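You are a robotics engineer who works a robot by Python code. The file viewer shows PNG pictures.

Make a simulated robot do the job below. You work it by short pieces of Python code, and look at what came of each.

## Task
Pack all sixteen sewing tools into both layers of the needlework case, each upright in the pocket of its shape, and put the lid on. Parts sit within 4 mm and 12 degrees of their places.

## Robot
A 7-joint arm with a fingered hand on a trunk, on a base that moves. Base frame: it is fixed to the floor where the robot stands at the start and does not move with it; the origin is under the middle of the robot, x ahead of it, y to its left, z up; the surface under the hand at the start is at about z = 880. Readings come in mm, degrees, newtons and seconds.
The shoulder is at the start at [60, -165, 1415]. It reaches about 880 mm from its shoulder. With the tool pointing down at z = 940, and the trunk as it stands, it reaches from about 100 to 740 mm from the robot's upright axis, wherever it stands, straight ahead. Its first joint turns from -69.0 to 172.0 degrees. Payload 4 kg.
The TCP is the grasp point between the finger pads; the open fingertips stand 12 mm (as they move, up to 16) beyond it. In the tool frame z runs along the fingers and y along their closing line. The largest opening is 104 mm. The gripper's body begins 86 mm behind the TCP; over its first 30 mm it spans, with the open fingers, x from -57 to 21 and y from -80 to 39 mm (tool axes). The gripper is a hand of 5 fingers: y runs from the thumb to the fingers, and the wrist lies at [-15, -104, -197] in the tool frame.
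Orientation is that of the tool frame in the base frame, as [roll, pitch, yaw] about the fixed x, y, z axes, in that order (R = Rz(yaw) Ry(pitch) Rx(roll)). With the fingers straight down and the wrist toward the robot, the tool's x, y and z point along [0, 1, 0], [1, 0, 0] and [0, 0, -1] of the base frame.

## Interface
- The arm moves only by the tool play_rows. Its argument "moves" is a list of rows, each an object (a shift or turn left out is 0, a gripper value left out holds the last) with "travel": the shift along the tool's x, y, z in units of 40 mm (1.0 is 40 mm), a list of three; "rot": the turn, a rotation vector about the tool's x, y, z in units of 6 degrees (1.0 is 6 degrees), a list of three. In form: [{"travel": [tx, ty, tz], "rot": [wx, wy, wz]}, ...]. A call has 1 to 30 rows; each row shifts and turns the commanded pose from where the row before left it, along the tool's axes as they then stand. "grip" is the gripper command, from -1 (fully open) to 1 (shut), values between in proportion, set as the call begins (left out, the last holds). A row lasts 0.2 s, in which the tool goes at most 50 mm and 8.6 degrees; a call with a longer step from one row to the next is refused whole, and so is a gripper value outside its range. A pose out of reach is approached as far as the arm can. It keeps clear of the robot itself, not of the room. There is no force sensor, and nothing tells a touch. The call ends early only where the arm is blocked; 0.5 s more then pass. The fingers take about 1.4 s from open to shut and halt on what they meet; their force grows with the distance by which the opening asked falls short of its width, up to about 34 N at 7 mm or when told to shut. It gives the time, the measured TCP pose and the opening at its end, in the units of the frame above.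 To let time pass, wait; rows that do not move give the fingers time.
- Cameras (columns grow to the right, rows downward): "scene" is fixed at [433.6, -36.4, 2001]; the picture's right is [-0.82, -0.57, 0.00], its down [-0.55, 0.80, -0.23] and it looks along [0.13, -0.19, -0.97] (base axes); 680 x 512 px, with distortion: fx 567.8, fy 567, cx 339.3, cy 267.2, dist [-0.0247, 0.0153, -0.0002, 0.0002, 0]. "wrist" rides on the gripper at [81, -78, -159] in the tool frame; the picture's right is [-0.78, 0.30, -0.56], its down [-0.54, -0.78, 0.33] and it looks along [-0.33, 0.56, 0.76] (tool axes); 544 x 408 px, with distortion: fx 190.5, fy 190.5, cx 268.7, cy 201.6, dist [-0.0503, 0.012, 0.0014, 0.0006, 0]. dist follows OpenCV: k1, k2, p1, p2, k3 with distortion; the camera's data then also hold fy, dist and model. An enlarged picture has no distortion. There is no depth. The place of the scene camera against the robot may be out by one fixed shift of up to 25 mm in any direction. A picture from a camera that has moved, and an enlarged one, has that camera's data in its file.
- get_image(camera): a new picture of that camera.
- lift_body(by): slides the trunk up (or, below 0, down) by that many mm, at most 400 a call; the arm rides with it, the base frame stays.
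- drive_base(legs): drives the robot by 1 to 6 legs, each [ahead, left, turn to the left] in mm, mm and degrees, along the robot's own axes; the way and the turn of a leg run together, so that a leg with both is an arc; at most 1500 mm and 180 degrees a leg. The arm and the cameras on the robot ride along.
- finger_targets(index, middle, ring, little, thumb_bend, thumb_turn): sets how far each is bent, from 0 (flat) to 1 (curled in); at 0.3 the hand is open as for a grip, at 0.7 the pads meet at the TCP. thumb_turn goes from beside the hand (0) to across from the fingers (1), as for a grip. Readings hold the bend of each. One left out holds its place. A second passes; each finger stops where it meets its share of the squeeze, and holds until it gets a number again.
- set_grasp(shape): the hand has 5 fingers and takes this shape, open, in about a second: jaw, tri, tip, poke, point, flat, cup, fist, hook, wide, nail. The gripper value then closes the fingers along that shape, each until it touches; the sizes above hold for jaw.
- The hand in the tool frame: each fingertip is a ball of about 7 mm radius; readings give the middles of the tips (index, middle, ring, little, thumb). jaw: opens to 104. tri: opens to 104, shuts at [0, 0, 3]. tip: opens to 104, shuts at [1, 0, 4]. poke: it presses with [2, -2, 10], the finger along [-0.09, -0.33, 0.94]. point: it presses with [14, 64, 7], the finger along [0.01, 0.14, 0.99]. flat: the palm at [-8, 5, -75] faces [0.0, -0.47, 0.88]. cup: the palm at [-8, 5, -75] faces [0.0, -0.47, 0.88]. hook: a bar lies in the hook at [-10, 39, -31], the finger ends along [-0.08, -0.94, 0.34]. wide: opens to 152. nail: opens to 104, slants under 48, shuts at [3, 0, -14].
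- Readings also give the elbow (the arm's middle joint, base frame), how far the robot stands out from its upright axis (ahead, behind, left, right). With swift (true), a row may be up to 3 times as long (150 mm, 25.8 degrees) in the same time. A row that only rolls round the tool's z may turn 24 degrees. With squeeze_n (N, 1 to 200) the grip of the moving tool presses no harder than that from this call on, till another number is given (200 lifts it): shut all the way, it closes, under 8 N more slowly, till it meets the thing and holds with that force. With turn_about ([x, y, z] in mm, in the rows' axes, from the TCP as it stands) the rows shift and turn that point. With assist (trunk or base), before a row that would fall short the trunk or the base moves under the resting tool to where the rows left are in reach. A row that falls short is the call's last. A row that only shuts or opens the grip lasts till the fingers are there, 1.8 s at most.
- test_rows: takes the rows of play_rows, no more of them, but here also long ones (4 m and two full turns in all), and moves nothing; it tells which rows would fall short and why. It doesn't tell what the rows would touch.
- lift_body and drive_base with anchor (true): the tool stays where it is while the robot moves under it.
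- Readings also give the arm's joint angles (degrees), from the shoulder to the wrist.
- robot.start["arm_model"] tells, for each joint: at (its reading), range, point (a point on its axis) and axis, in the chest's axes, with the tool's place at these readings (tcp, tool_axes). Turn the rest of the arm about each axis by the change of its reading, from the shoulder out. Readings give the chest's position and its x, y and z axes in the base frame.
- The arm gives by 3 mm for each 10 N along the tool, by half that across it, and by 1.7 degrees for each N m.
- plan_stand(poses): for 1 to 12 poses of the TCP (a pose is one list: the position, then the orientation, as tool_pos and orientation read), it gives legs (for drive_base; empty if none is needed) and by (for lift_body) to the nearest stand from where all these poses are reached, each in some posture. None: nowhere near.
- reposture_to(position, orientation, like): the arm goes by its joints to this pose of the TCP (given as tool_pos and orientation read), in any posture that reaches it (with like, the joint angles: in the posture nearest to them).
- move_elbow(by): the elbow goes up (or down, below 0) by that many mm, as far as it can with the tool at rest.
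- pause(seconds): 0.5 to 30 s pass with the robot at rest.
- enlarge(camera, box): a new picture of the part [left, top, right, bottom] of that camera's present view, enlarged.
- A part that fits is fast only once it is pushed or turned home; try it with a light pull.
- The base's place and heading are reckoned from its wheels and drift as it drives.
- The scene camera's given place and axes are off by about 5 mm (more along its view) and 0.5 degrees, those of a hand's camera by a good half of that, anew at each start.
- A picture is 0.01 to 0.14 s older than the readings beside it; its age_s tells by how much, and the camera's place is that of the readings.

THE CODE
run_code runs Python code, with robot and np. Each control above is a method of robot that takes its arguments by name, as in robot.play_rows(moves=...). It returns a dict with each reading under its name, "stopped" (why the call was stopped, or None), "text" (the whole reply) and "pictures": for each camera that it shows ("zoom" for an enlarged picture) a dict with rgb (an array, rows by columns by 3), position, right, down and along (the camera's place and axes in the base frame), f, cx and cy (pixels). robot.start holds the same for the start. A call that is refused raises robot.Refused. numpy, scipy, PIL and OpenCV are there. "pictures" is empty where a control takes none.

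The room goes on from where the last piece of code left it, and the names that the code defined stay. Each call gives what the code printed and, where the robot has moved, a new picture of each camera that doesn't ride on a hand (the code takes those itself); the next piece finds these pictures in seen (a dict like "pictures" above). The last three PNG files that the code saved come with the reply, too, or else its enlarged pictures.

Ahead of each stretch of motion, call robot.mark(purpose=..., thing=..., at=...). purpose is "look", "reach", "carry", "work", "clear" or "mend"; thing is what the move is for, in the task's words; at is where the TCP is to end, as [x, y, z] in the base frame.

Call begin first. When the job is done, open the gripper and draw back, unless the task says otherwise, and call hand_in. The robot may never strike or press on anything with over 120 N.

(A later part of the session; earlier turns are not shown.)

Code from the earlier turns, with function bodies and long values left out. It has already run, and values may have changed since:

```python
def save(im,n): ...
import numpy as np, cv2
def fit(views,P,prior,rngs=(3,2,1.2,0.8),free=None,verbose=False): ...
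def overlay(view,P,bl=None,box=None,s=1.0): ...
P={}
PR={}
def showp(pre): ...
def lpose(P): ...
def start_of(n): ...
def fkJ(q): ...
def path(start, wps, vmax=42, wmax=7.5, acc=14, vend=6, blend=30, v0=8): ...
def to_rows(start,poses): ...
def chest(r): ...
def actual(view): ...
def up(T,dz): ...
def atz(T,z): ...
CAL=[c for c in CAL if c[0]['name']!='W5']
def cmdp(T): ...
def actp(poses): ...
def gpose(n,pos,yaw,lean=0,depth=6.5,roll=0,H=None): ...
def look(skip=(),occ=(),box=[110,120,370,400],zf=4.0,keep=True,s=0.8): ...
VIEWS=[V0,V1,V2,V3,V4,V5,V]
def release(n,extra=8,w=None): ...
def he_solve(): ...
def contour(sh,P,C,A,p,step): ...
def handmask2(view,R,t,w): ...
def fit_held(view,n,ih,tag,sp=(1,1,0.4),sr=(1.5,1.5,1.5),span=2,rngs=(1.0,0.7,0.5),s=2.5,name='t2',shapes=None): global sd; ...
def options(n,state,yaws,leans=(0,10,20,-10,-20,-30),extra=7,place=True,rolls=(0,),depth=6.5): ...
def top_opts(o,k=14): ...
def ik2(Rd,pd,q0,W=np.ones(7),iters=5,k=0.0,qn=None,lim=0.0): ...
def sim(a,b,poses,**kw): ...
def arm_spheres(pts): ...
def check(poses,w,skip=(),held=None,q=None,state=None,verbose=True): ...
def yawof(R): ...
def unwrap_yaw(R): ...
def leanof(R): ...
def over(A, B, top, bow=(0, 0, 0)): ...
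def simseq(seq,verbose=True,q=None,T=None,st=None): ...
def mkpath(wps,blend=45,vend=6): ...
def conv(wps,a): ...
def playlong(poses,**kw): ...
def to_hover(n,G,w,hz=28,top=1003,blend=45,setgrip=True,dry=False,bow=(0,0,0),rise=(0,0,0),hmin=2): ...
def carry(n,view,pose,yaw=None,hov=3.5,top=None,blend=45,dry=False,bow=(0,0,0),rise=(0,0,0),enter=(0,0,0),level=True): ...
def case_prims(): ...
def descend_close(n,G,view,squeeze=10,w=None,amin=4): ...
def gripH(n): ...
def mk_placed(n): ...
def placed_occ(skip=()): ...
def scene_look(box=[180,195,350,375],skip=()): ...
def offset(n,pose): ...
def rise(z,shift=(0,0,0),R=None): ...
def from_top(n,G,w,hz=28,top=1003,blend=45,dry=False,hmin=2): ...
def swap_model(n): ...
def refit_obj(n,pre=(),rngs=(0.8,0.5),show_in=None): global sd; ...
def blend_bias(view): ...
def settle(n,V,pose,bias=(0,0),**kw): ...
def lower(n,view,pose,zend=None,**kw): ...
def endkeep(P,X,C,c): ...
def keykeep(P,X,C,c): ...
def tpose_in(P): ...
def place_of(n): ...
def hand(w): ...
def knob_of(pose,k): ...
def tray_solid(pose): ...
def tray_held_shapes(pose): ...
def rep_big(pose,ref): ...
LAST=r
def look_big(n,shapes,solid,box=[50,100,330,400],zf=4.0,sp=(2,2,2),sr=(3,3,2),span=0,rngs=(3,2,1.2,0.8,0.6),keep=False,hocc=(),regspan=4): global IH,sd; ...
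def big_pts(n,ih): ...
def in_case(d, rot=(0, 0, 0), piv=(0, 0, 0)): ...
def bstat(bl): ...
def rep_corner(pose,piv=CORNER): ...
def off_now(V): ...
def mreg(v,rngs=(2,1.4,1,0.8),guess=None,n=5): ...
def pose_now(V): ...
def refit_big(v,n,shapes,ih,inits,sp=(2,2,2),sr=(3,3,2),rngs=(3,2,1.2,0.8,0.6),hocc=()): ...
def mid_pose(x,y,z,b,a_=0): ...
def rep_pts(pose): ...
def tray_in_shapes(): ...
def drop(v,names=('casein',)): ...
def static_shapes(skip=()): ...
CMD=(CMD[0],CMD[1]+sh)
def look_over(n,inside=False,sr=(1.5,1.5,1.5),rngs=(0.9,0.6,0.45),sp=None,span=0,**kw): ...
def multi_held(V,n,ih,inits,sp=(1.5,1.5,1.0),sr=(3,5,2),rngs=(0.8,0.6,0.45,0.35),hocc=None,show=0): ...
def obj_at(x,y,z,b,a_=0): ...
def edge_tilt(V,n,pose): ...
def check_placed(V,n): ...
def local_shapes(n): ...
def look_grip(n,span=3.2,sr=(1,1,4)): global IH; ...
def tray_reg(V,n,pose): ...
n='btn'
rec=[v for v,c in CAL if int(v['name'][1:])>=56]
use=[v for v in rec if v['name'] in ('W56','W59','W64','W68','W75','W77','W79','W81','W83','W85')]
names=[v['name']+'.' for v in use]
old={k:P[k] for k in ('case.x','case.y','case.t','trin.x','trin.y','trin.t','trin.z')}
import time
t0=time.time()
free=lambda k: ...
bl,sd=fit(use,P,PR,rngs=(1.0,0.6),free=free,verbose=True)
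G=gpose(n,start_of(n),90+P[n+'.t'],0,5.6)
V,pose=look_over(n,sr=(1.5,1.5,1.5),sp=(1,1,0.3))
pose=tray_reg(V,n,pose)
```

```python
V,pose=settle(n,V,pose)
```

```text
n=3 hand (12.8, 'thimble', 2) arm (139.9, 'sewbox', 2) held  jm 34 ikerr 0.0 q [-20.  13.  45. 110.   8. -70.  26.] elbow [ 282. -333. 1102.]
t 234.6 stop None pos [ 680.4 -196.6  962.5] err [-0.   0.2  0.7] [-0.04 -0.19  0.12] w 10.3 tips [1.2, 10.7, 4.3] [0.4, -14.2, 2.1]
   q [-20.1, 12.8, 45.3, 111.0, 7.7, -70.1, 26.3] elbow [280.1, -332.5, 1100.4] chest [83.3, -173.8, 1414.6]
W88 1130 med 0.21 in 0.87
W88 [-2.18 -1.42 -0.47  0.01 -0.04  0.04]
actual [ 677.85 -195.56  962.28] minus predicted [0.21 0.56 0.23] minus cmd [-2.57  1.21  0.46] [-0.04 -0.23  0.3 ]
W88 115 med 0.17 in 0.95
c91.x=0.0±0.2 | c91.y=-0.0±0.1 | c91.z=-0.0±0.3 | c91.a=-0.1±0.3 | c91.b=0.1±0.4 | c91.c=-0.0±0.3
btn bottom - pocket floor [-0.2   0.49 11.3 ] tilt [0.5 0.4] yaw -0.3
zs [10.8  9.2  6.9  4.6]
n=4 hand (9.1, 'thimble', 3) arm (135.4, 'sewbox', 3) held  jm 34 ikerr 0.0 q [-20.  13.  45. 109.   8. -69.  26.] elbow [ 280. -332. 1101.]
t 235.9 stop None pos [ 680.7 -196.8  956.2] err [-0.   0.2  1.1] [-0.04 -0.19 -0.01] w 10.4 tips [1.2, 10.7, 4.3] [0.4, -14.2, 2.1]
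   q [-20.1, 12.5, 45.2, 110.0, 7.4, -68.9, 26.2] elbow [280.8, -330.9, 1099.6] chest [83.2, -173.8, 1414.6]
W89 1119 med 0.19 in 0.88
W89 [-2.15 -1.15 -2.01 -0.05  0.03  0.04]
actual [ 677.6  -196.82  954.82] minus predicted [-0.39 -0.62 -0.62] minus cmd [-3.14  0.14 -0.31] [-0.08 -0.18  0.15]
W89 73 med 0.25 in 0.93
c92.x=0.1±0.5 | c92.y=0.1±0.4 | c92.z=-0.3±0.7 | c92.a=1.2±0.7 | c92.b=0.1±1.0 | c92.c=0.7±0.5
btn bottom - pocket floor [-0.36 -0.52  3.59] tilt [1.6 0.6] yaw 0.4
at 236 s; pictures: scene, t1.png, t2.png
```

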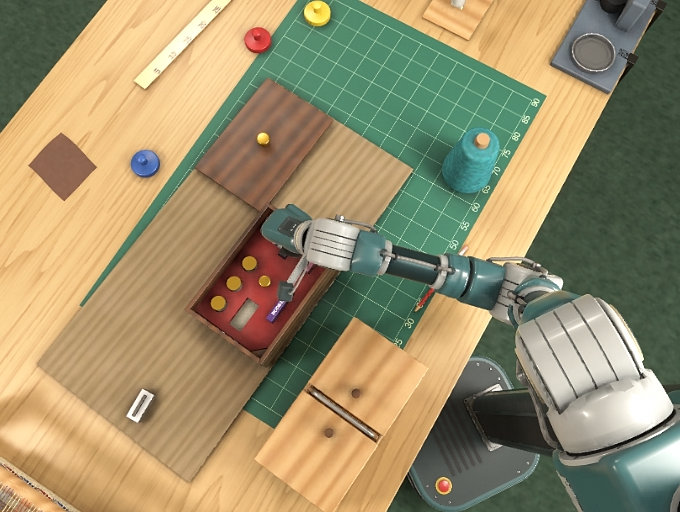

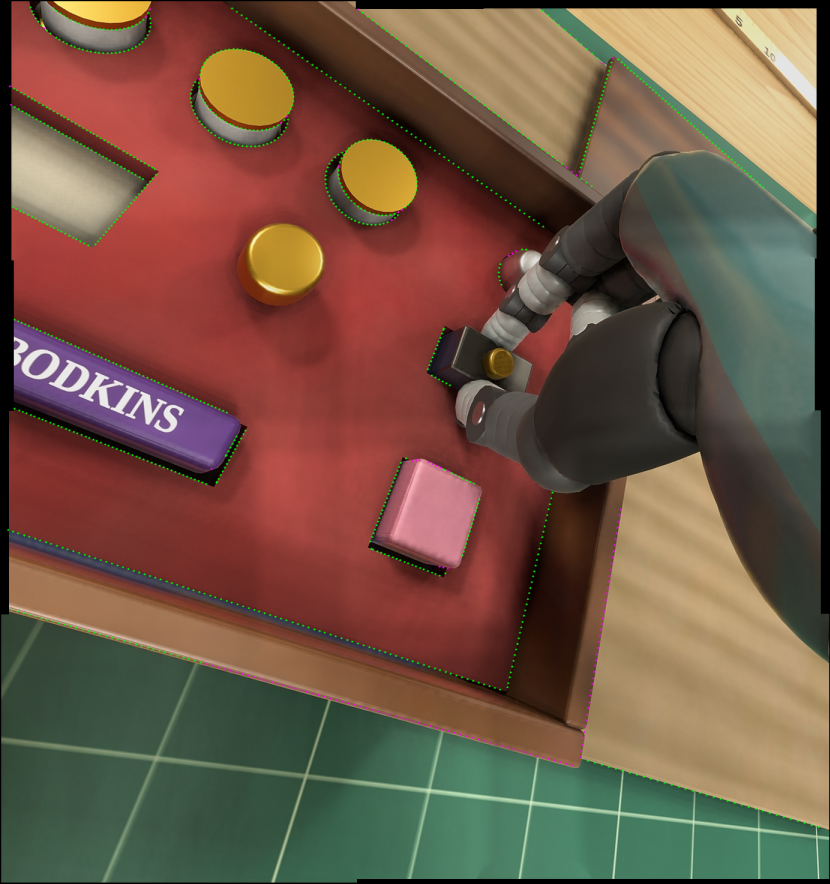

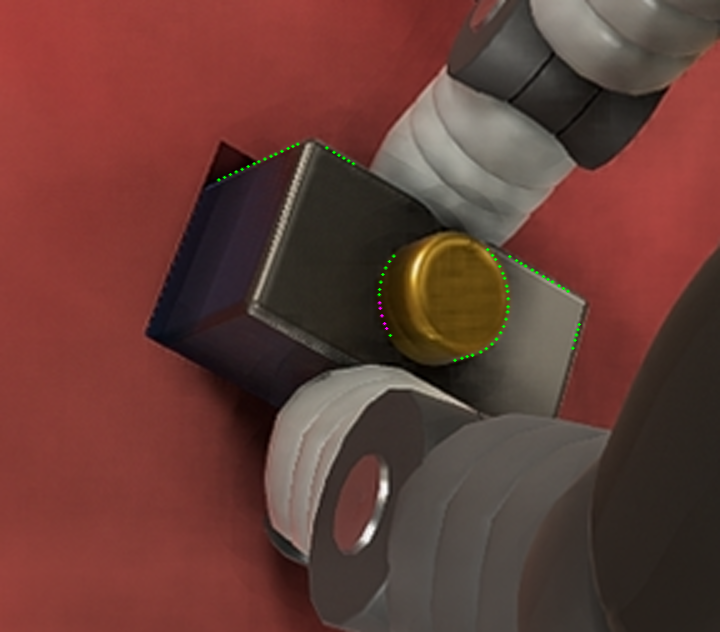

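```python
assert check(actp([CMD]),24)[0][0]>3
release(n,w=16,extra=8)
rise(1000)
n='white'
for lean in (10,6):
    G=gpose(n,start_of(n),90+P[n+'.t'],lean,5.6)
    poses=from_top(n,G,40,top=1003,dry=True)
    r=check(actp(poses)+[up(G,14),G],40,skip=[n])
    Rc,c=chest(LAST); pts=fkJ(r[3])[2]@Rc.T+c; print(pts.round())
```

```text
n=1 hand (5.7, 'thimble', 0) arm (135.7, 'sewbox', 0) held  jm 35 ikerr 0.0 q [-20.  13.  45. 109.   8. -69.  26.] elbow [ 280. -332. 1101.]
t 237.4 stop None pos [ 680.9 -196.7  956.4] err [0.2 0.3 1.3] [-0.04 -0.19 -0.01] w 22.8 tips [-0.2, 19.3, 4.6] [-0.1, -20.6, 2.8]
   q [-20.0, 12.5, 45.2, 110.0, 7.4, -68.8, 26.2] elbow [280.8, -330.9, 1099.6] chest [83.3, -173.8, 1414.6]
n=3 hand (4.5, 'btn', 0) arm (142.3, 'sewbox', 0) held  jm 29 ikerr 0.0 q [-20.  15.  47. 115.  10. -76.  26.] elbow [ 293. -338. 1105.]
t 238.5 stop None pos [ 680.2 -196.1 1001.6] err [-0.5  0.9  1.9] [ 0.06 -0.29 -0.01] w 22.8 tips [-0.2, 19.3, 4.6] [-0.1, -20.6, 2.8]
   q [-19.8, 14.8, 47.1, 115.9, 9.6, -76.6, 26.1] elbow [290.9, -336.3, 1102.6] chest [83.4, -173.8, 1414.6]
n=14 hand (18.9, 'white', 13) arm (34.1, 'handle', 13) held  jm 29 ikerr 0.0 q [ 28.  11.  13.  63. -13. -58.  44.] elbow [ 400.  -86. 1131.]
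every row is in reach

n=16 hand (6.1, 'board', 15) arm (24.6, 'handle', 15) held  jm 29 ikerr 0.0 q [ 28.  11.  12.  57. -14. -53.  46.] elbow [ 401.  -84. 1132.]
[[ 191. -166. 1414.]
 [ 252. -201. 1415.]
 [ 293. -169. 1327.]
 [ 401.  -84. 1132.]
 [ 475.  -14. 1108.]
 [ 632.  136. 1099.]
 [ 664.  148. 1056.]]
n=14 hand (18.8, 'wall', 5) arm (38.7, 'handle', 13) held  jm 29 ikerr 0.0 q [ 30.  12.  10.  61. -16. -61.  45.] elbow [ 405.  -78. 1136.]
every row is in reach

n=16 hand (6.1, 'board', 15) arm (30.1, 'handle', 15) held  jm 29 ikerr 0.0 q [ 30.  12.  10.  55. -17. -56.  47.] elbow [ 406.  -76. 1137.]
[[ 191. -166. 1414.]
 [ 252. -201. 1415.]
 [ 295. -167. 1328.]
 [ 406.  -76. 1137.]
 [ 478.   -5. 1113.]
 [ 630.  150. 1102.]
 [ 662.  159. 1058.]]
at 238 s; pictures: scene
```

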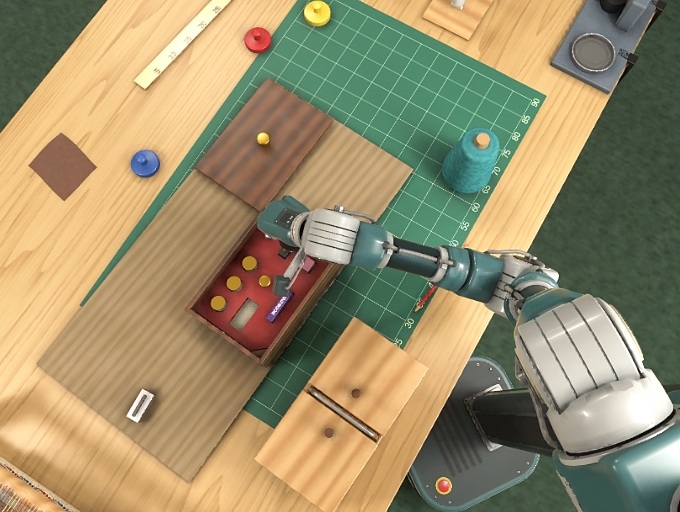

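```python
G=gpose(n,start_of(n),90+P[n+'.t'],6,5.6)
from_top(n,G,40,top=1005)
V=look(zf=5.0)
r=check(actp([CMD])+[up(G,14),G],40,skip=[n])
```

```text
n=14 hand (18.9, 'white', 13) arm (38.7, 'handle', 13) held  jm 29 ikerr 0.0 q [ 30.  12.  10.  61. -16. -61.  45.] elbow [ 405.  -79. 1136.]
t 242.3 stop None pos [728.9 200.9 935.8] err [-1.3  0.2  1.5] [ 0.26 -0.28  0.06] w 37.8 tips [0.0, 26.8, 4.0] [0.1, -27.2, 2.7]
   q [28.6, 13.4, 6.6, 62.9, -13.8, -61.9, 48.0] elbow [411.6, -86.6, 1133.5] chest [84.1, -170.4, 1415.2]
W90 349 med 0.13 in 0.97
W90 [ 0.6  -0.09  1.12  0.14  0.22 -0.09]
actual [728.47 200.51 936.47] minus predicted [-0.19  0.91  1.02] minus cmd [-1.77 -0.17  2.17] [ 0.29 -0.24  0.09]
n=3 hand (6.1, 'board', 2) arm (29.7, 'handle', 2) held  jm 37 ikerr 0.0 q [ 29.  14.   7.  56. -14. -56.  49.] elbow [ 413.  -83. 1137.]
at 242 s; pictures: scene, t1.png
```

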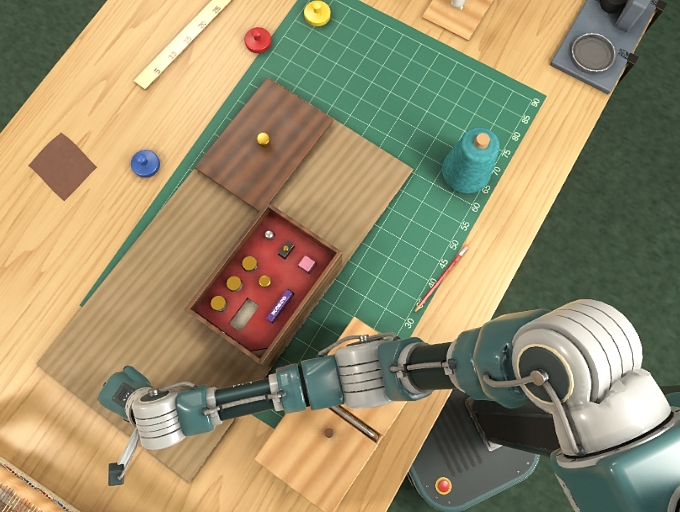

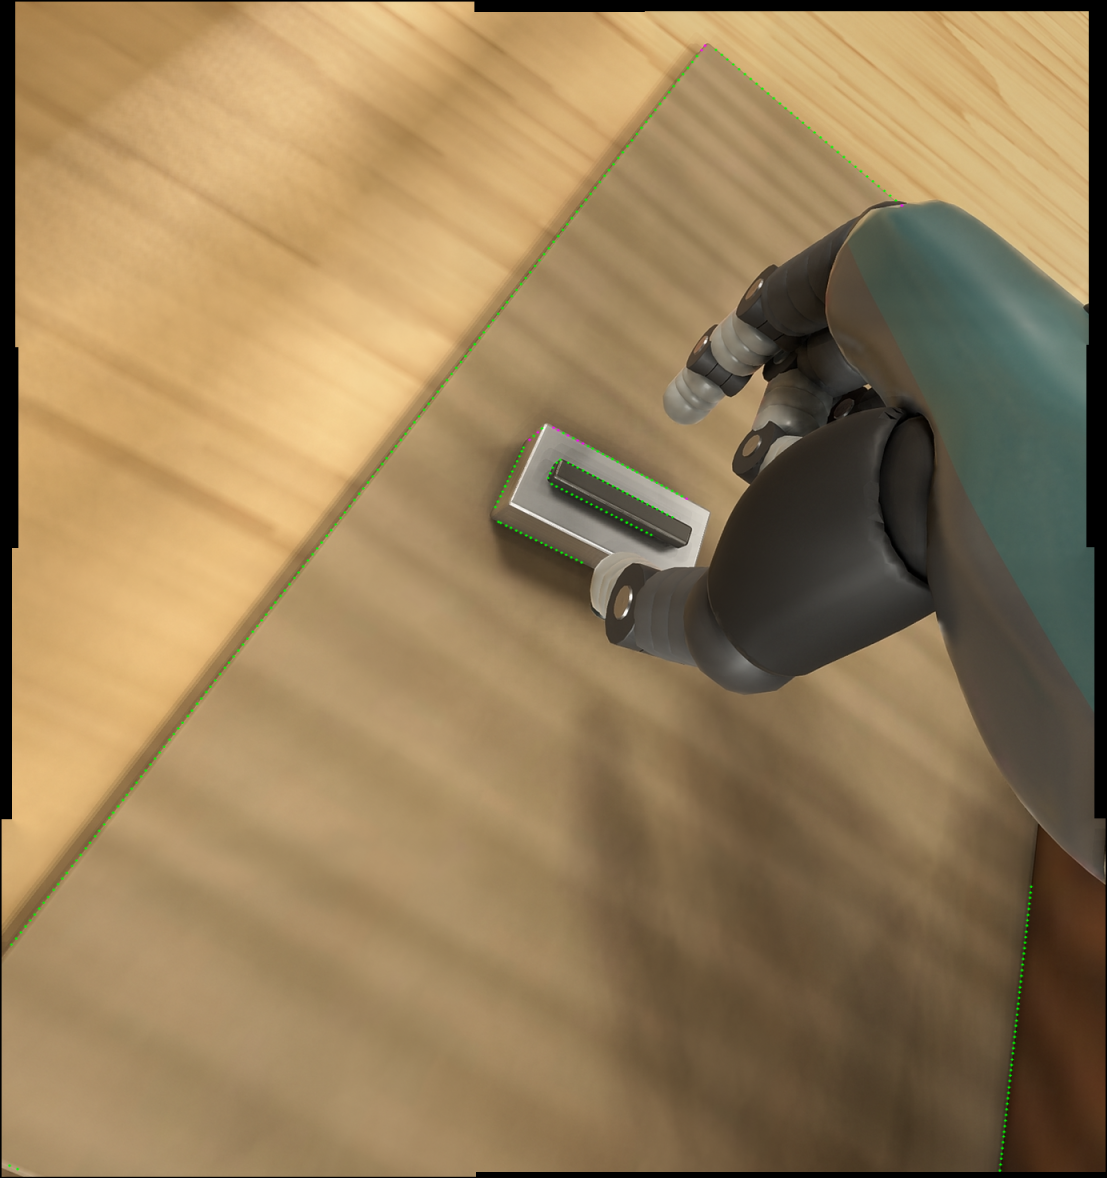

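```python
VIEWS.append(V); refit_obj('white',pre=('lev.',))
S1=scene_look([180,195,350,375]); save(S1['p']['rgb'],'t1')
S2=scene_look([185,70,345,220]); save(S2['p']['rgb'],'t2')
```

```text
white.x=729.1±0.0 | white.y=202.7±0.0 | white.W=26.1±0.1 | white.H=19.2±0.1 | white.t=7.8±0.1 | white.L=57.7±0.1 | white.r=1.6±0.1
lev.W=5.7±0.1 | lev.L=43.8±0.1 | lev.H=24.9±0.1
at 242 s; pictures: t3.png, t1.png, t2.png
```

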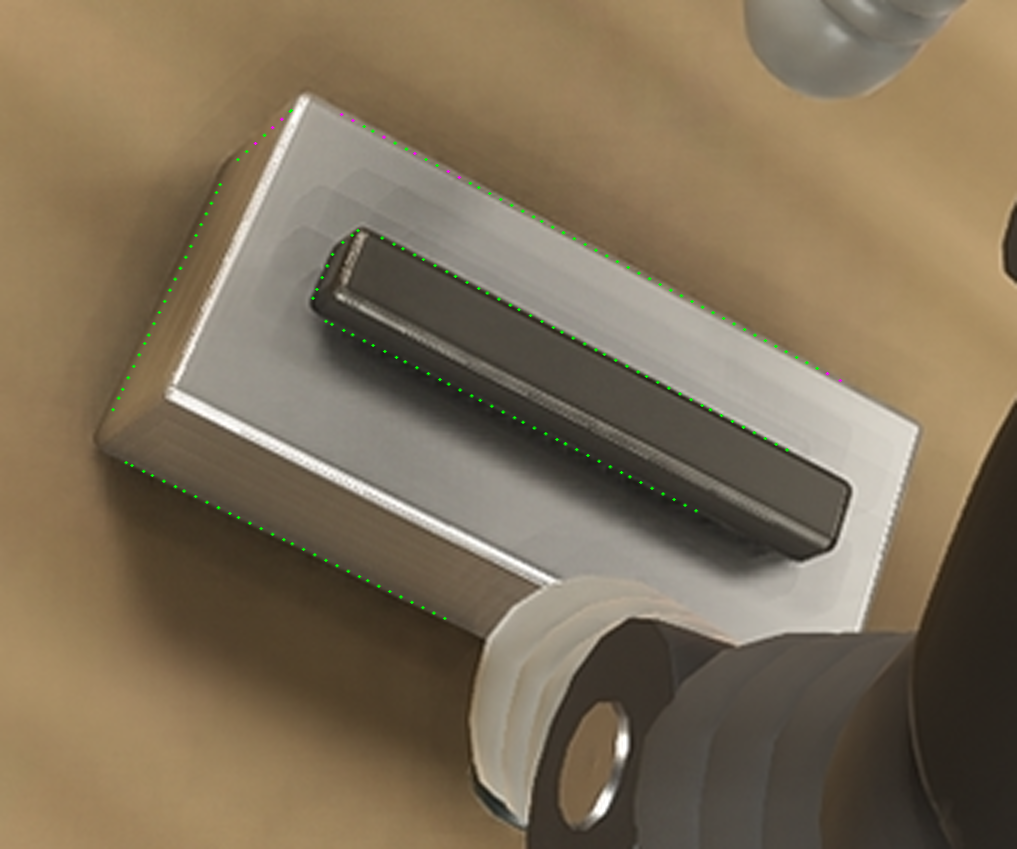

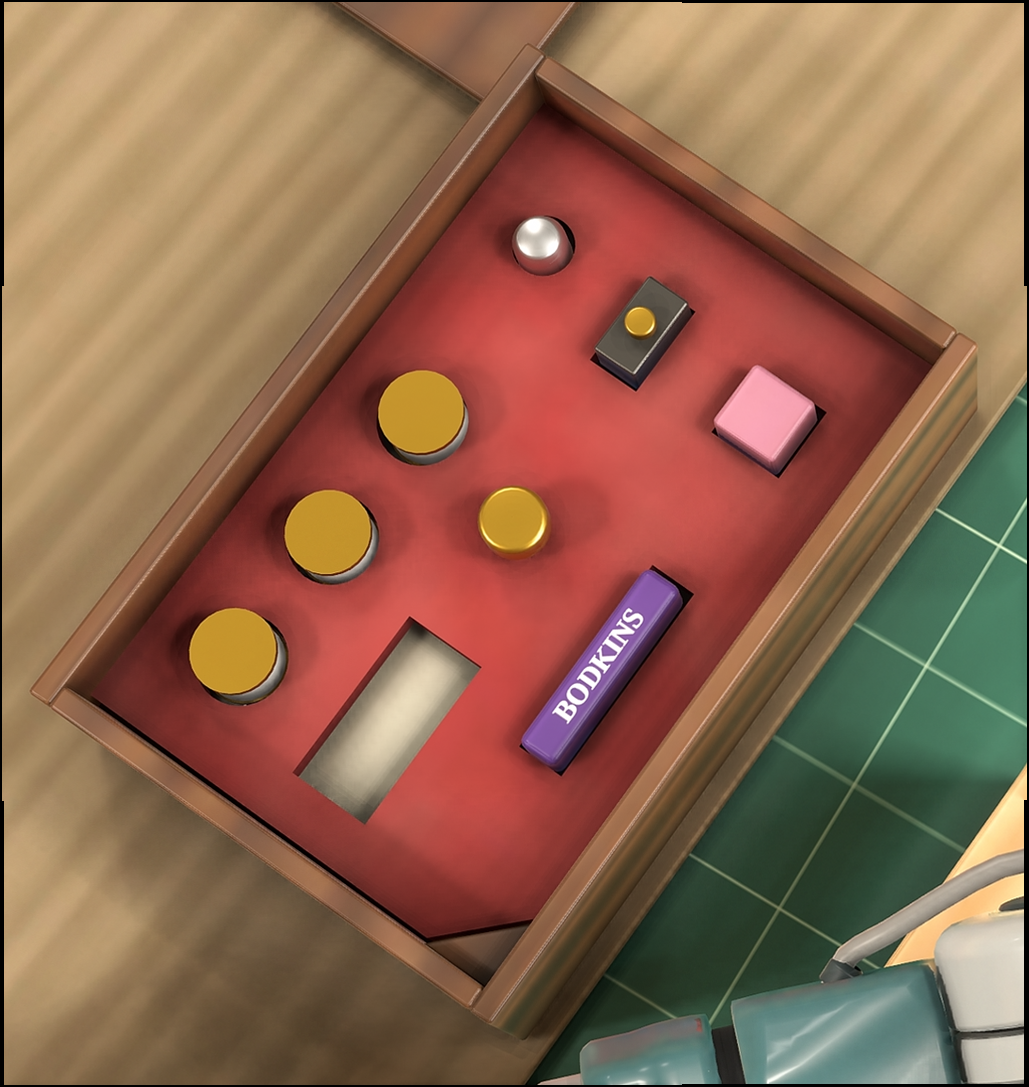

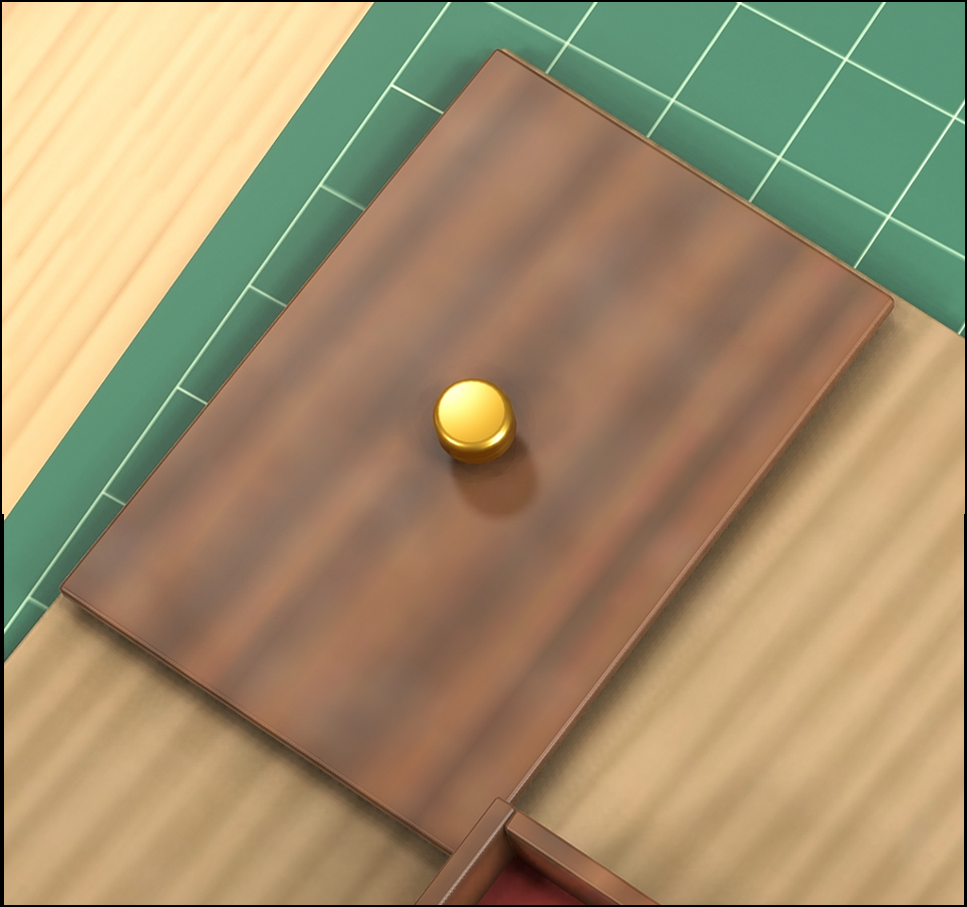

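```python
PR['white.r']=(0.9,0.05); P['white.r']=0.9; PR['white.L']=(58,0.1); PR['white.W']=(26,0.1)
refit_obj('white',pre=('lev.',))
G=gpose(n,start_of(n),90+P[n+'.t'],6,5.6)
descend_close(n,G,V,squeeze=10,amin=15)
V,pose=look_grip(n)
```

```text
white.x=729.2±0.0 | white.y=202.7±0.0 | white.W=25.9±0.0 | white.H=19.0±0.1 | white.t=7.7±0.1 | white.L=57.7±0.0 | white.r=1.0±0.0
lev.W=5.6±0.1 | lev.L=43.8±0.1 | lev.H=24.9±0.1
n=3 hand (6.0, 'board', 2) arm (30.6, 'handle', 2) held  jm 37 ikerr 0.0 q [ 30.  14.   6.  56. -14. -57.  49.] elbow [ 413.  -81. 1138.]
t 243.2 stop None pos [728.2 199.4 907.1] err [-2.3 -0.4  2. ] [ 0.37 -0.03  0.19] w 37.8 tips [0.0, 26.8, 4.0] [0.1, -27.2, 2.7]
   q [29.1, 13.2, 6.5, 57.2, -14.4, -57.1, 49.2] elbow [413.9, -85.2, 1135.7] chest [84.1, -170.3, 1415.2]
t 244.7 stop None pos [728.2 199.  906.9] err [-2.3 -0.8  1.8] [ 0.27 -0.04  0.19] w 19.2 tips [-0.5, 15.7, 3.5] [0.3, -18.9, 2.8]
   q [29.0, 13.2, 6.5, 57.2, -14.4, -57.1, 49.2] elbow [413.9, -85.2, 1135.7] chest [84.2, -170.3, 1415.2]
W91 255 med 0.06 in 0.97
W91 [-0.73  0.43 -0.62  0.02  0.02 -0.1 ]
actual [728.57 199.22 906.76] minus predicted [-0.14 -0.07 -0.25] minus cmd [-1.89 -0.54  1.65] [ 0.16 -0.01  0.26]
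coarse [ 6.87 -0.4  -0.    0.    0.  ]
W91 277 med 0.26 in 0.94
c93.x=-0.6±0.1 | c93.y=-0.0±0.1 | c93.z=0.0±0.3 | c93.a=-0.5±0.3 | c93.b=0.5±0.2 | c93.c=0.1±0.2
in hand: bottom [ 1.1  0.5 21.8] centre at pad height [2.6 0.5 8.9] tilt [-0.5  0.5] dz 0.0
at 245 s; pictures: scene, t3.png, t1.png, t2.png
```

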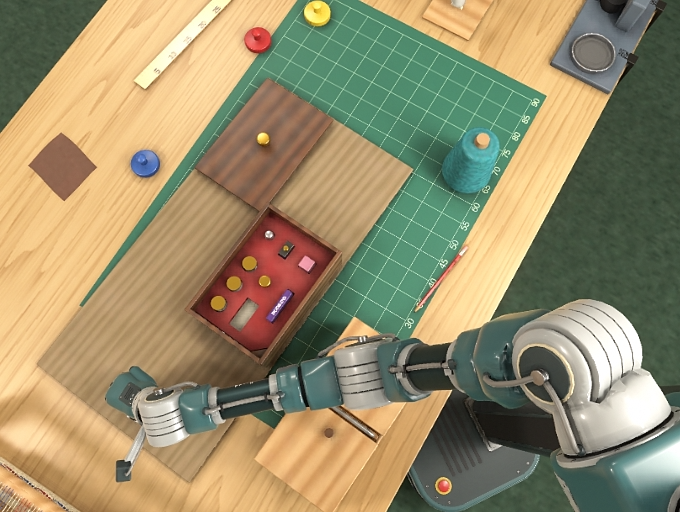

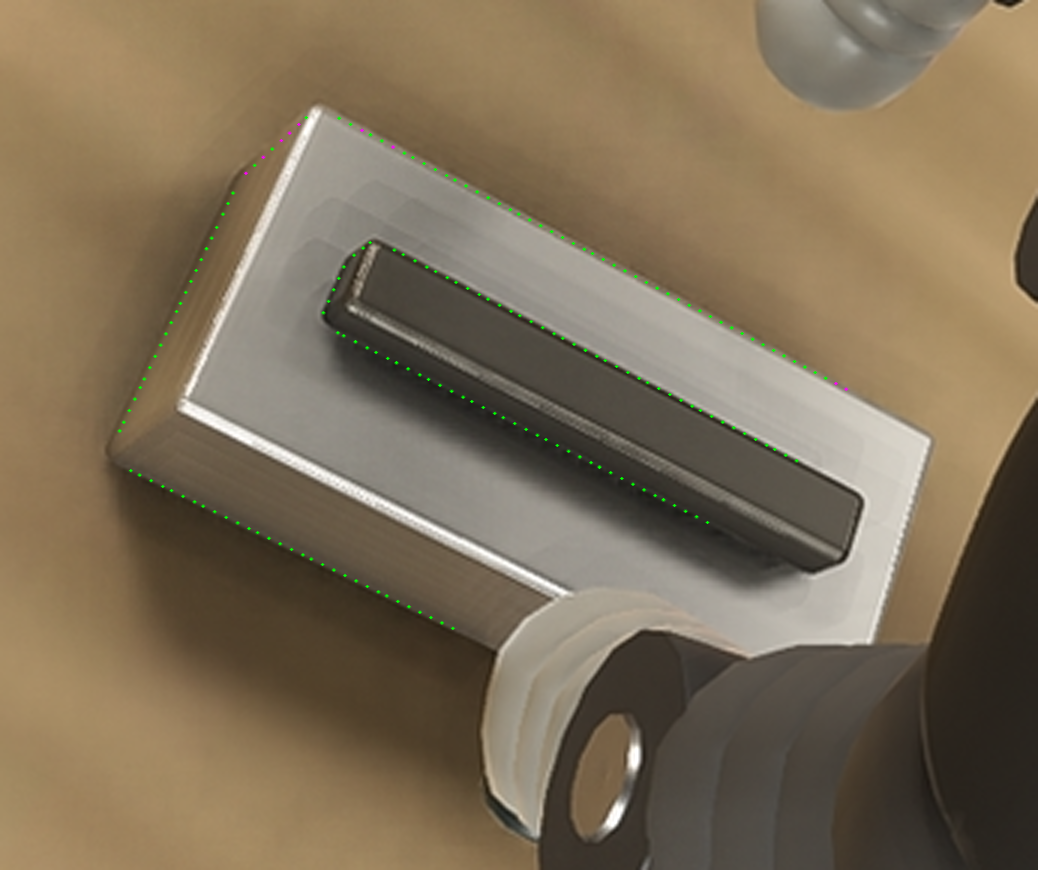

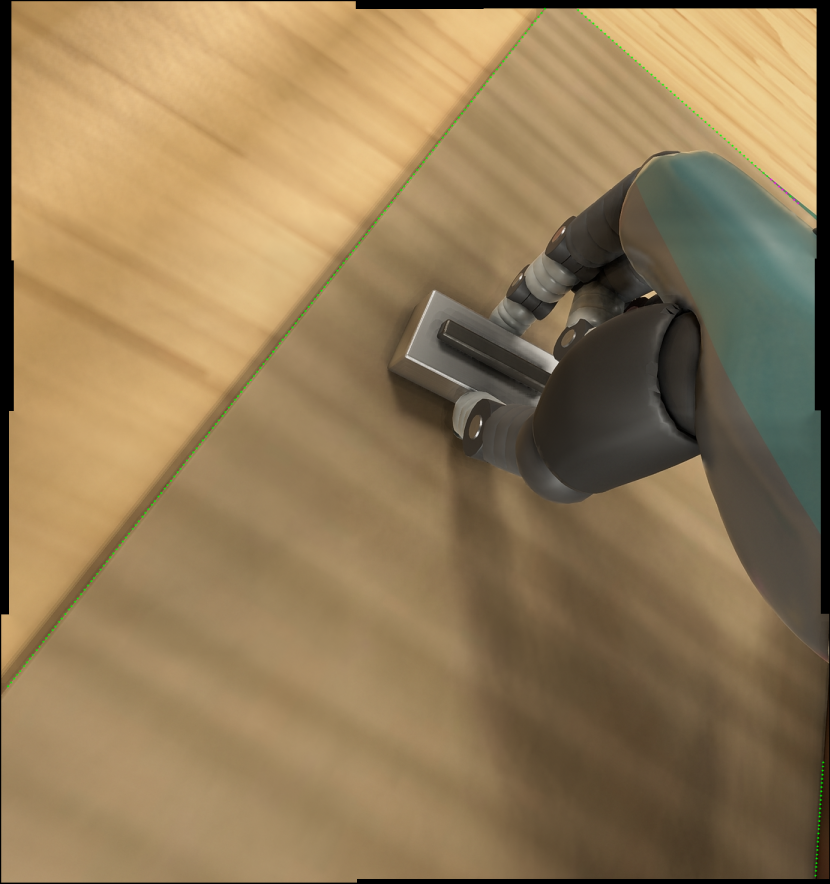

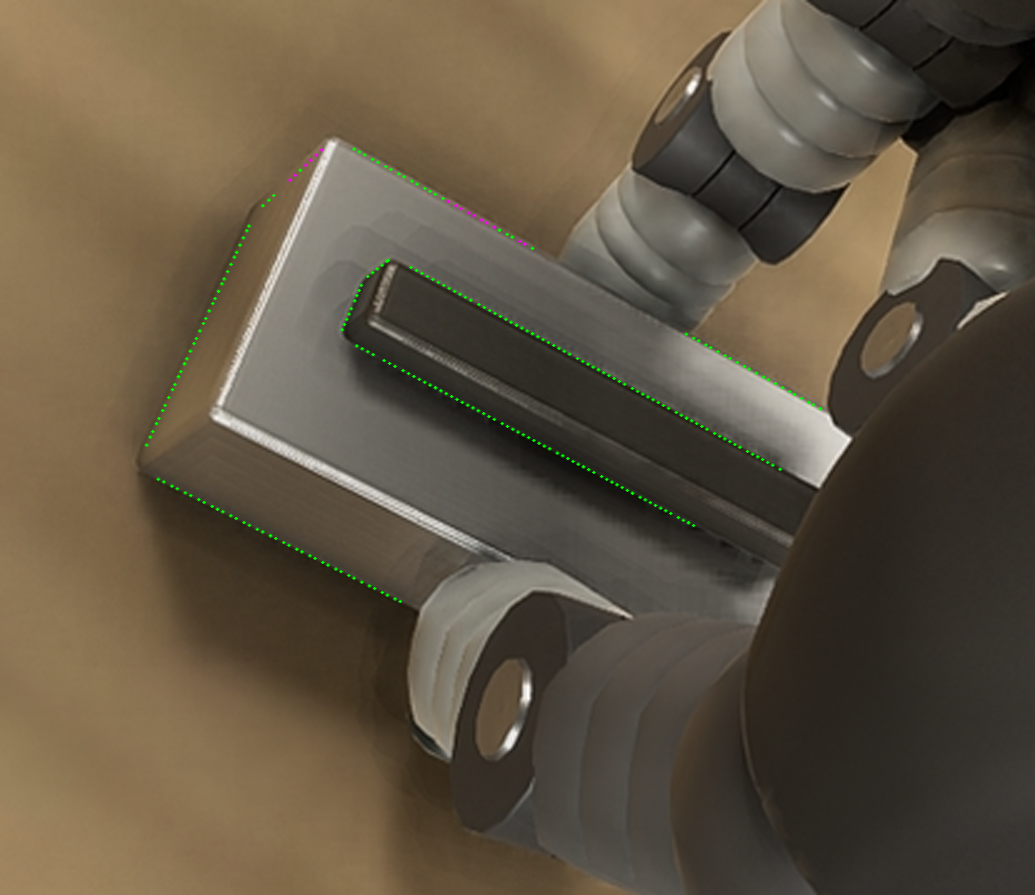

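```python
carry(n,V,pose,level=False,dry=True)
carry(n,V,pose,level=False)
V,pose=look_over(n,sr=(1.5,1.5,1.5),sp=(1,1,0.3))
pose=tray_reg(V,n,pose)
```

```text
n=13 hand (13.6, 'spC', 12) arm (34.2, 'handle', 0) held (16.5, 'wall', 9) jm 32 ikerr 0.0 q [-10.  15.  28. 109.  -0. -73.  40.] elbow [ 317. -279. 1091.]
every row is in reach

n=13 hand (13.6, 'spC', 12) arm (34.2, 'handle', 0) held (16.5, 'wall', 9) jm 32 ikerr 0.0 q [-10.  15.  28. 109.  -0. -73.  40.] elbow [ 317. -279. 1091.]
t 247.7 stop None pos [667.7 -51.8 966. ] err [-2.4 -0.8  2.3] [-0.03 -0.16  0.07] w 19.2 tips [0.2, 16.2, 5.1] [0.3, -18.9, 2.8]
   q [-9.3, 13.6, 28.3, 109.2, -1.6, -74.0, 39.8] elbow [313.4, -274.0, 1089.1] chest [85.2, -171.9, 1414.6]
W92 799 med 0.21 in 0.89
W92 [-1.49  0.1  -0.35 -0.03  0.03 -0.07]
actual [666.87 -51.76 964.96] minus predicted [-0.56 -1.21  0.74] minus cmd [-3.28 -0.77  1.24] [-0.08 -0.23  0.24]
W92 283 med 0.21 in 1.0
c94.x=-0.2±0.1 | c94.y=0.4±0.1 | c94.z=0.2±0.3 | c94.a=0.4±0.3 | c94.b=-0.2±0.2 | c94.c=0.7±0.2
white bottom - pocket floor [-0.66 -0.77 14.45] tilt [-0.2  0.2] yaw 0.6
W92 373 med 0.09 in 0.99
W92 [-1.36  0.29 -0.41 -0.09  0.06 -0.08]
white bottom - pocket floor [-0.66 -0.8  14.4 ] tilt [-0.3  0.2] yaw 0.6
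off [-3.27 -0.77  1.2 ]
at 248 s; pictures: scene, t1.png, t2.png
```

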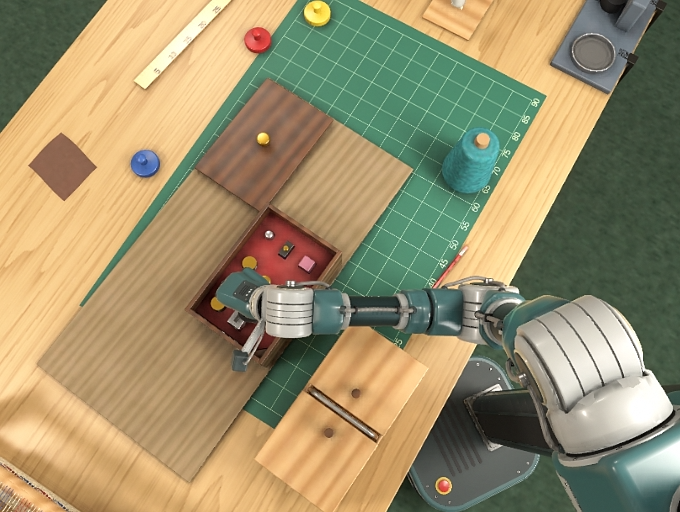

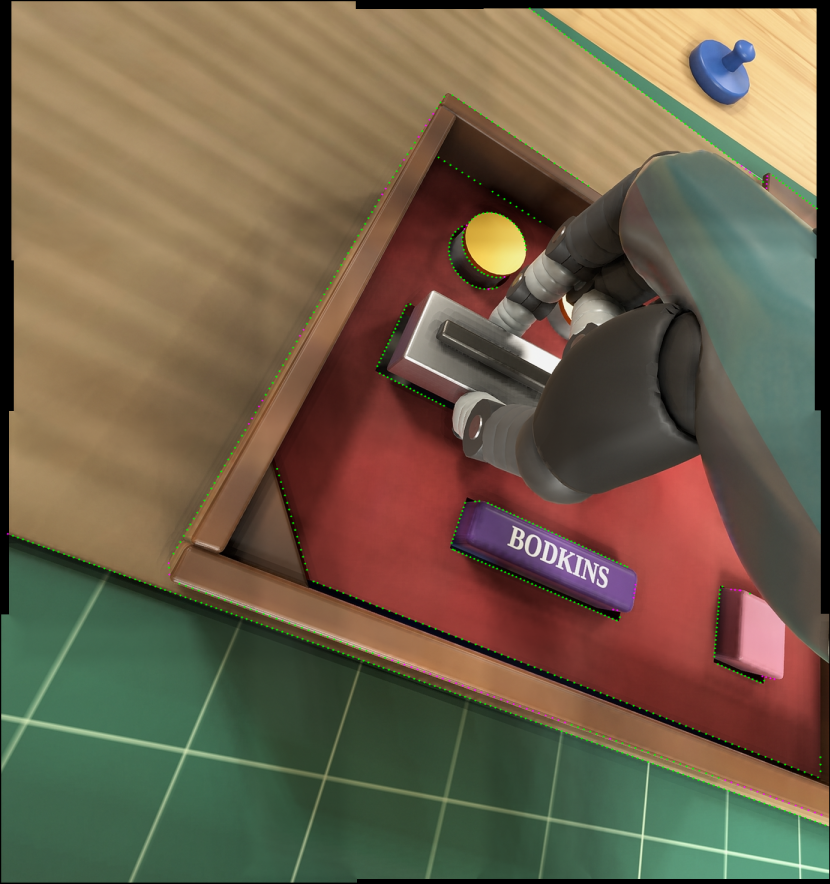

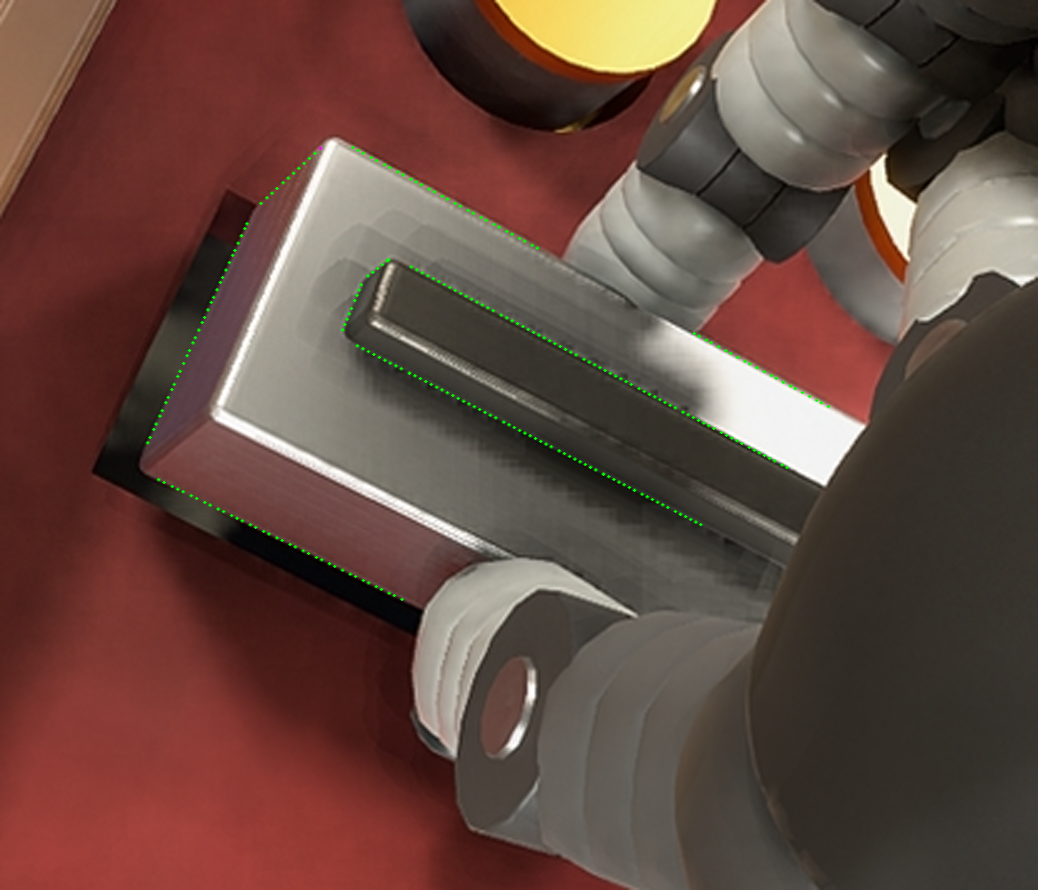

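```python
V,pose=settle(n,V,pose)
```

```text
n=3 hand (12.9, 'spC', 2) arm (93.9, 'sewbox', 2) held  jm 35 ikerr 0.0 q [ -9.  13.  28. 108.  -2. -74.  40.] elbow [ 313. -274. 1088.]
t 248.5 stop None pos [669.9 -51.7 961.2] err [-0.6 -1.   0.8] [-0.03 -0.06  0.28] w 19.2 tips [0.2, 16.2, 5.1] [0.3, -18.9, 2.8]
   q [-9.0, 13.4, 28.2, 108.4, -2.1, -73.7, 40.2] elbow [312.9, -275.4, 1089.8] chest [85.1, -172.1, 1414.6]
W93 794 med 0.22 in 0.9
W93 [-1.1  -1.01  0.05  0.13 -0.04 -0.06]
actual [668.13 -51.45 961.51] minus predicted [ 0.56 -0.77  0.35] minus cmd [-2.4  -0.76  1.12] [-0.11 -0.18  0.43]
W93 278 med 0.18 in 1.0
c95.x=-0.1±0.1 | c95.y=0.1±0.1 | c95.z=0.3±0.3 | c95.a=-0.0±0.2 | c95.b=-0.1±0.2 | c95.c=0.0±0.2
white bottom - pocket floor [ 0.51 -0.42 11.29] tilt [-0.3  0.2] yaw 0.1
zs [10.8  9.2  7.2  5.1]
n=4 hand (8.7, 'spC', 3) arm (91.5, 'sewbox', 3) held  jm 36 ikerr 0.0 q [ -9.  13.  28. 107.  -2. -72.  40.] elbow [ 312. -274. 1087.]
t 249.6 stop None pos [669.9 -50.3 954.9] err [-0.4  0.4  0.7] [-0.03 -0.06  0.48] w 19.2 tips [0.2, 16.2, 5.1] [0.3, -18.9, 2.8]
   q [-9.0, 13.2, 28.1, 107.6, -2.4, -72.7, 40.3] elbow [313.8, -274.6, 1086.8] chest [85.1, -172.0, 1414.6]
W94 779 med 0.24 in 0.9
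W94 [-2.53 -0.64  0.69  0.1   0.02 -0.  ]
actual [667.8  -50.27 955.66] minus predicted [0.36 0.56 0.56] minus cmd [-2.49  0.39  1.43] [-0.09 -0.2   0.67]
W94 211 med 0.2 in 0.99
c96.x=-0.1±0.4 | c96.y=0.1±0.2 | c96.z=0.3±0.7 | c96.a=0.2±0.5 | c96.b=-0.2±0.4 | c96.c=0.1±0.3
white bottom - pocket floor [0.1  0.91 5.76] tilt [-0.1 -0. ] yaw 0.2
at 250 s; pictures: scene, t1.png, t2.png
```

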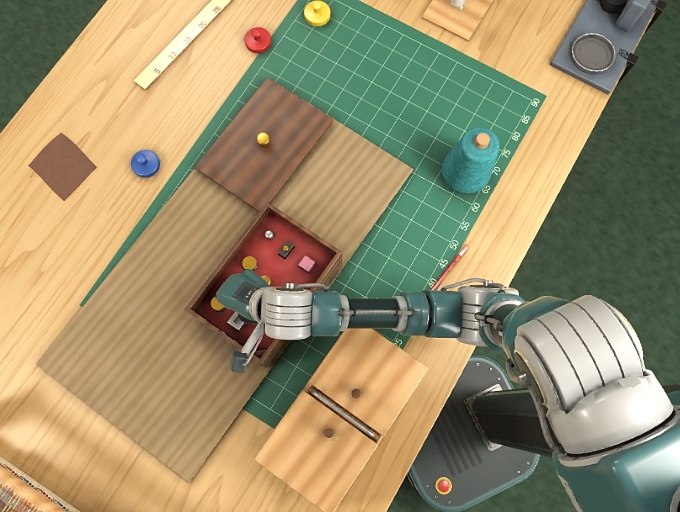

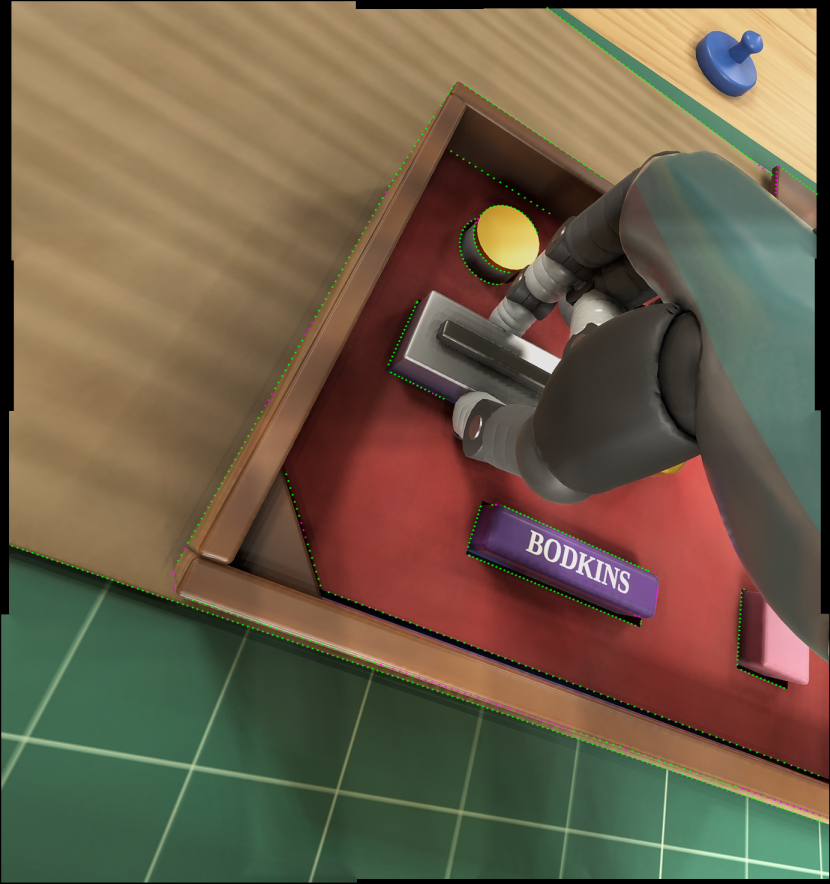

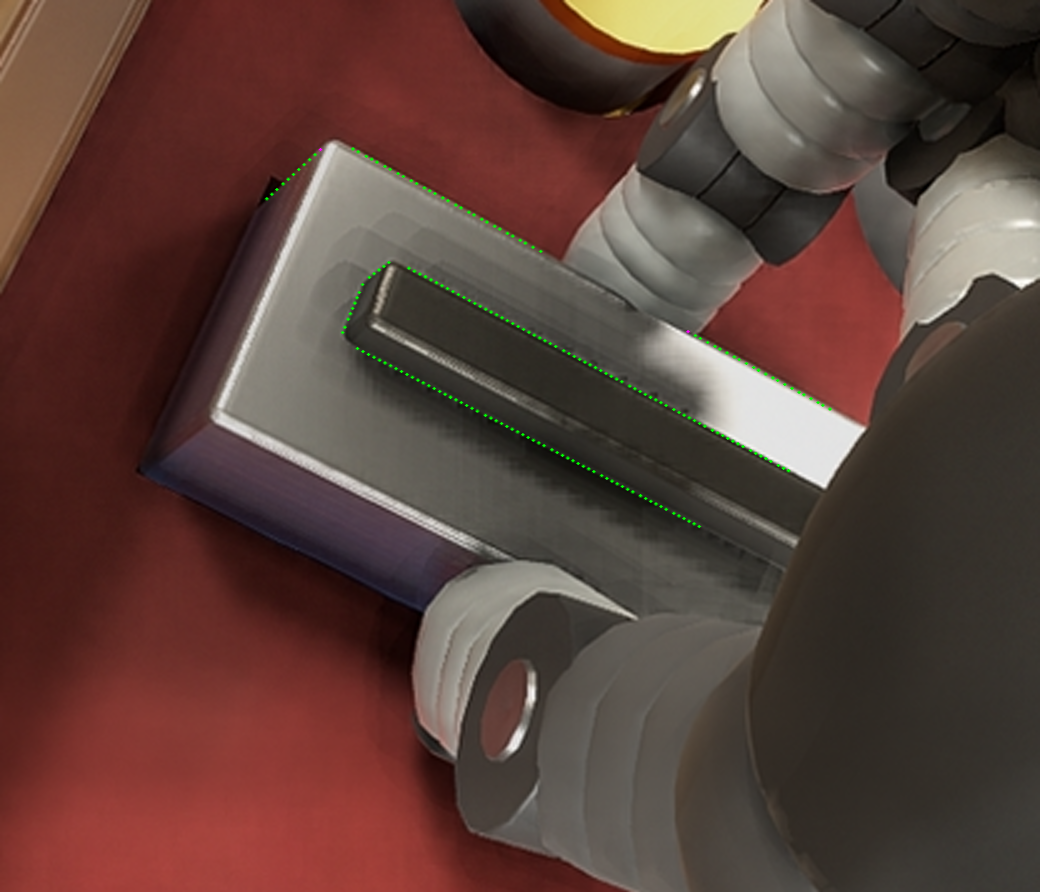

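```python
assert check(actp([CMD]),33)[0][0]>3
release(n,w=26,extra=7)
V=look(zf=5.0,keep=False)
P['qwhite.y']=0.8; check_placed(V,n)
a=actp([CMD])[0]
for yaw in (90,105,120,135,150,180):
  for lean in (0,-12,-25):
    out=[]
    for dz in (0,100):
        G=gpose('lid',knob_of(lpose,'lk'),yaw+0.7,lean,6.5,H=P['lk.H'])
        wps=[atz(CMD,1000),cmdp(up(G,dz+70)),cmdp(up(G,dz))]
        ok=robot.test_rows(moves=to_rows(CMD,wps))['text'].startswith('every row')
        if ok:
            poses=path(a,[atz(a,1000),up(G,dz+70),up(G,dz)],blend=45); r=check(poses[2:],42,verbose=False); out.append(f'dz{dz} ok q4={r[3][3]:.0f} jm={r[4]:.0f}')
        else: out.append(f'dz{dz} no')
    print(yaw,lean,out,'cam',(G[0]@np.array([81,-78,-159])).round())
```

```text
n=1 hand (5.5, 'spC', 0) arm (91.1, 'sewbox', 0) held  jm 36 ikerr 0.0 q [ -9.  13.  28. 107.  -2. -72.  40.] elbow [ 311. -273. 1087.]
t 251.3 stop None pos [669.9 -50.5 955.2] err [-0.4  0.2  1. ] [-0.03 -0.16  0.47] w 31.3 tips [0.1, 24.4, 4.5] [-0.5, -25.3, 3.1]
   q [-9.0, 13.2, 28.1, 107.6, -2.4, -72.7, 40.3] elbow [313.8, -274.6, 1086.8] chest [85.0, -172.0, 1414.6]
W95 854 med 0.29 in 0.86
W95 [-2.37 -0.91 -0.01  0.08  0.03 -0.02]
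actual [667.94 -50.8  955.17] minus predicted [0.49 0.03 0.07] minus cmd [-2.36 -0.14  0.94] [-0.1  -0.2   0.65]
W95 183 med 0.22 in 0.98
qwhite.x=-0.3 | qwhite.y=-0.2 | qwhite.t=0.5 | qwhite.z=1.3
90 0 ['dz0 ok q4=50 jm=34', 'dz100 ok q4=67 jm=32'] cam [-79.  80. 159.]
90 -12 ['dz0 ok q4=55 jm=34', 'dz100 ok q4=71 jm=32'] cam [-79. 111. 139.]
90 -25 ['dz0 ok q4=57 jm=34', 'dz100 ok q4=73 jm=31'] cam [-80. 140. 110.]
105 0 ['dz0 ok q4=42 jm=34', 'dz100 ok q4=61 jm=32'] cam [-97.  57. 159.]
105 -12 ['dz0 ok q4=53 jm=33', 'dz100 ok q4=69 jm=32'] cam [-105.   87.  139.]
105 -25 ['dz0 ok q4=59 jm=33', 'dz100 ok q4=75 jm=32'] cam [-113.  114.  110.]
120 0 ['dz0 ok q4=28 jm=26', 'dz100 ok q4=52 jm=32'] cam [-108.   30.  159.]
120 -12 ['dz0 ok q4=48 jm=33', 'dz100 ok q4=65 jm=32'] cam [-124.   57.  139.]
120 -25 ['dz0 ok q4=59 jm=33', 'dz100 ok q4=74 jm=31'] cam [-139.   81.  110.]
135 0 ['dz0 no', 'dz100 ok q4=39 jm=32'] cam [-112.    1.  159.]
135 -12 ['dz0 ok q4=37 jm=33', 'dz100 ok q4=57 jm=32'] cam [-135.   23.  139.]
135 -25 ['dz0 ok q4=54 jm=28', 'dz100 ok q4=70 jm=28'] cam [-155.   42.  110.]
150 0 ['dz0 no', 'dz100 ok q4=10 jm=8'] cam [-109.  -28.  159.]
150 -12 ['dz0 ok q4=12 jm=10', 'dz100 ok q4=47 jm=31'] cam [-136.  -13.  139.]
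150 -25 ['dz0 ok q4=45 jm=24', 'dz100 ok q4=63 jm=24'] cam [-161.    1.  110.]
180 0 ['dz0 no', 'dz100 no'] cam [-80. -79. 159.]
180 -12 ['dz0 no', 'dz100 no'] cam [-111.  -79.  139.]
180 -25 ['dz0 no', 'dz100 ok q4=36 jm=23'] cam [-140.  -80.  110.]
at 251 s; pictures: scene, t1.png, t2.png
```

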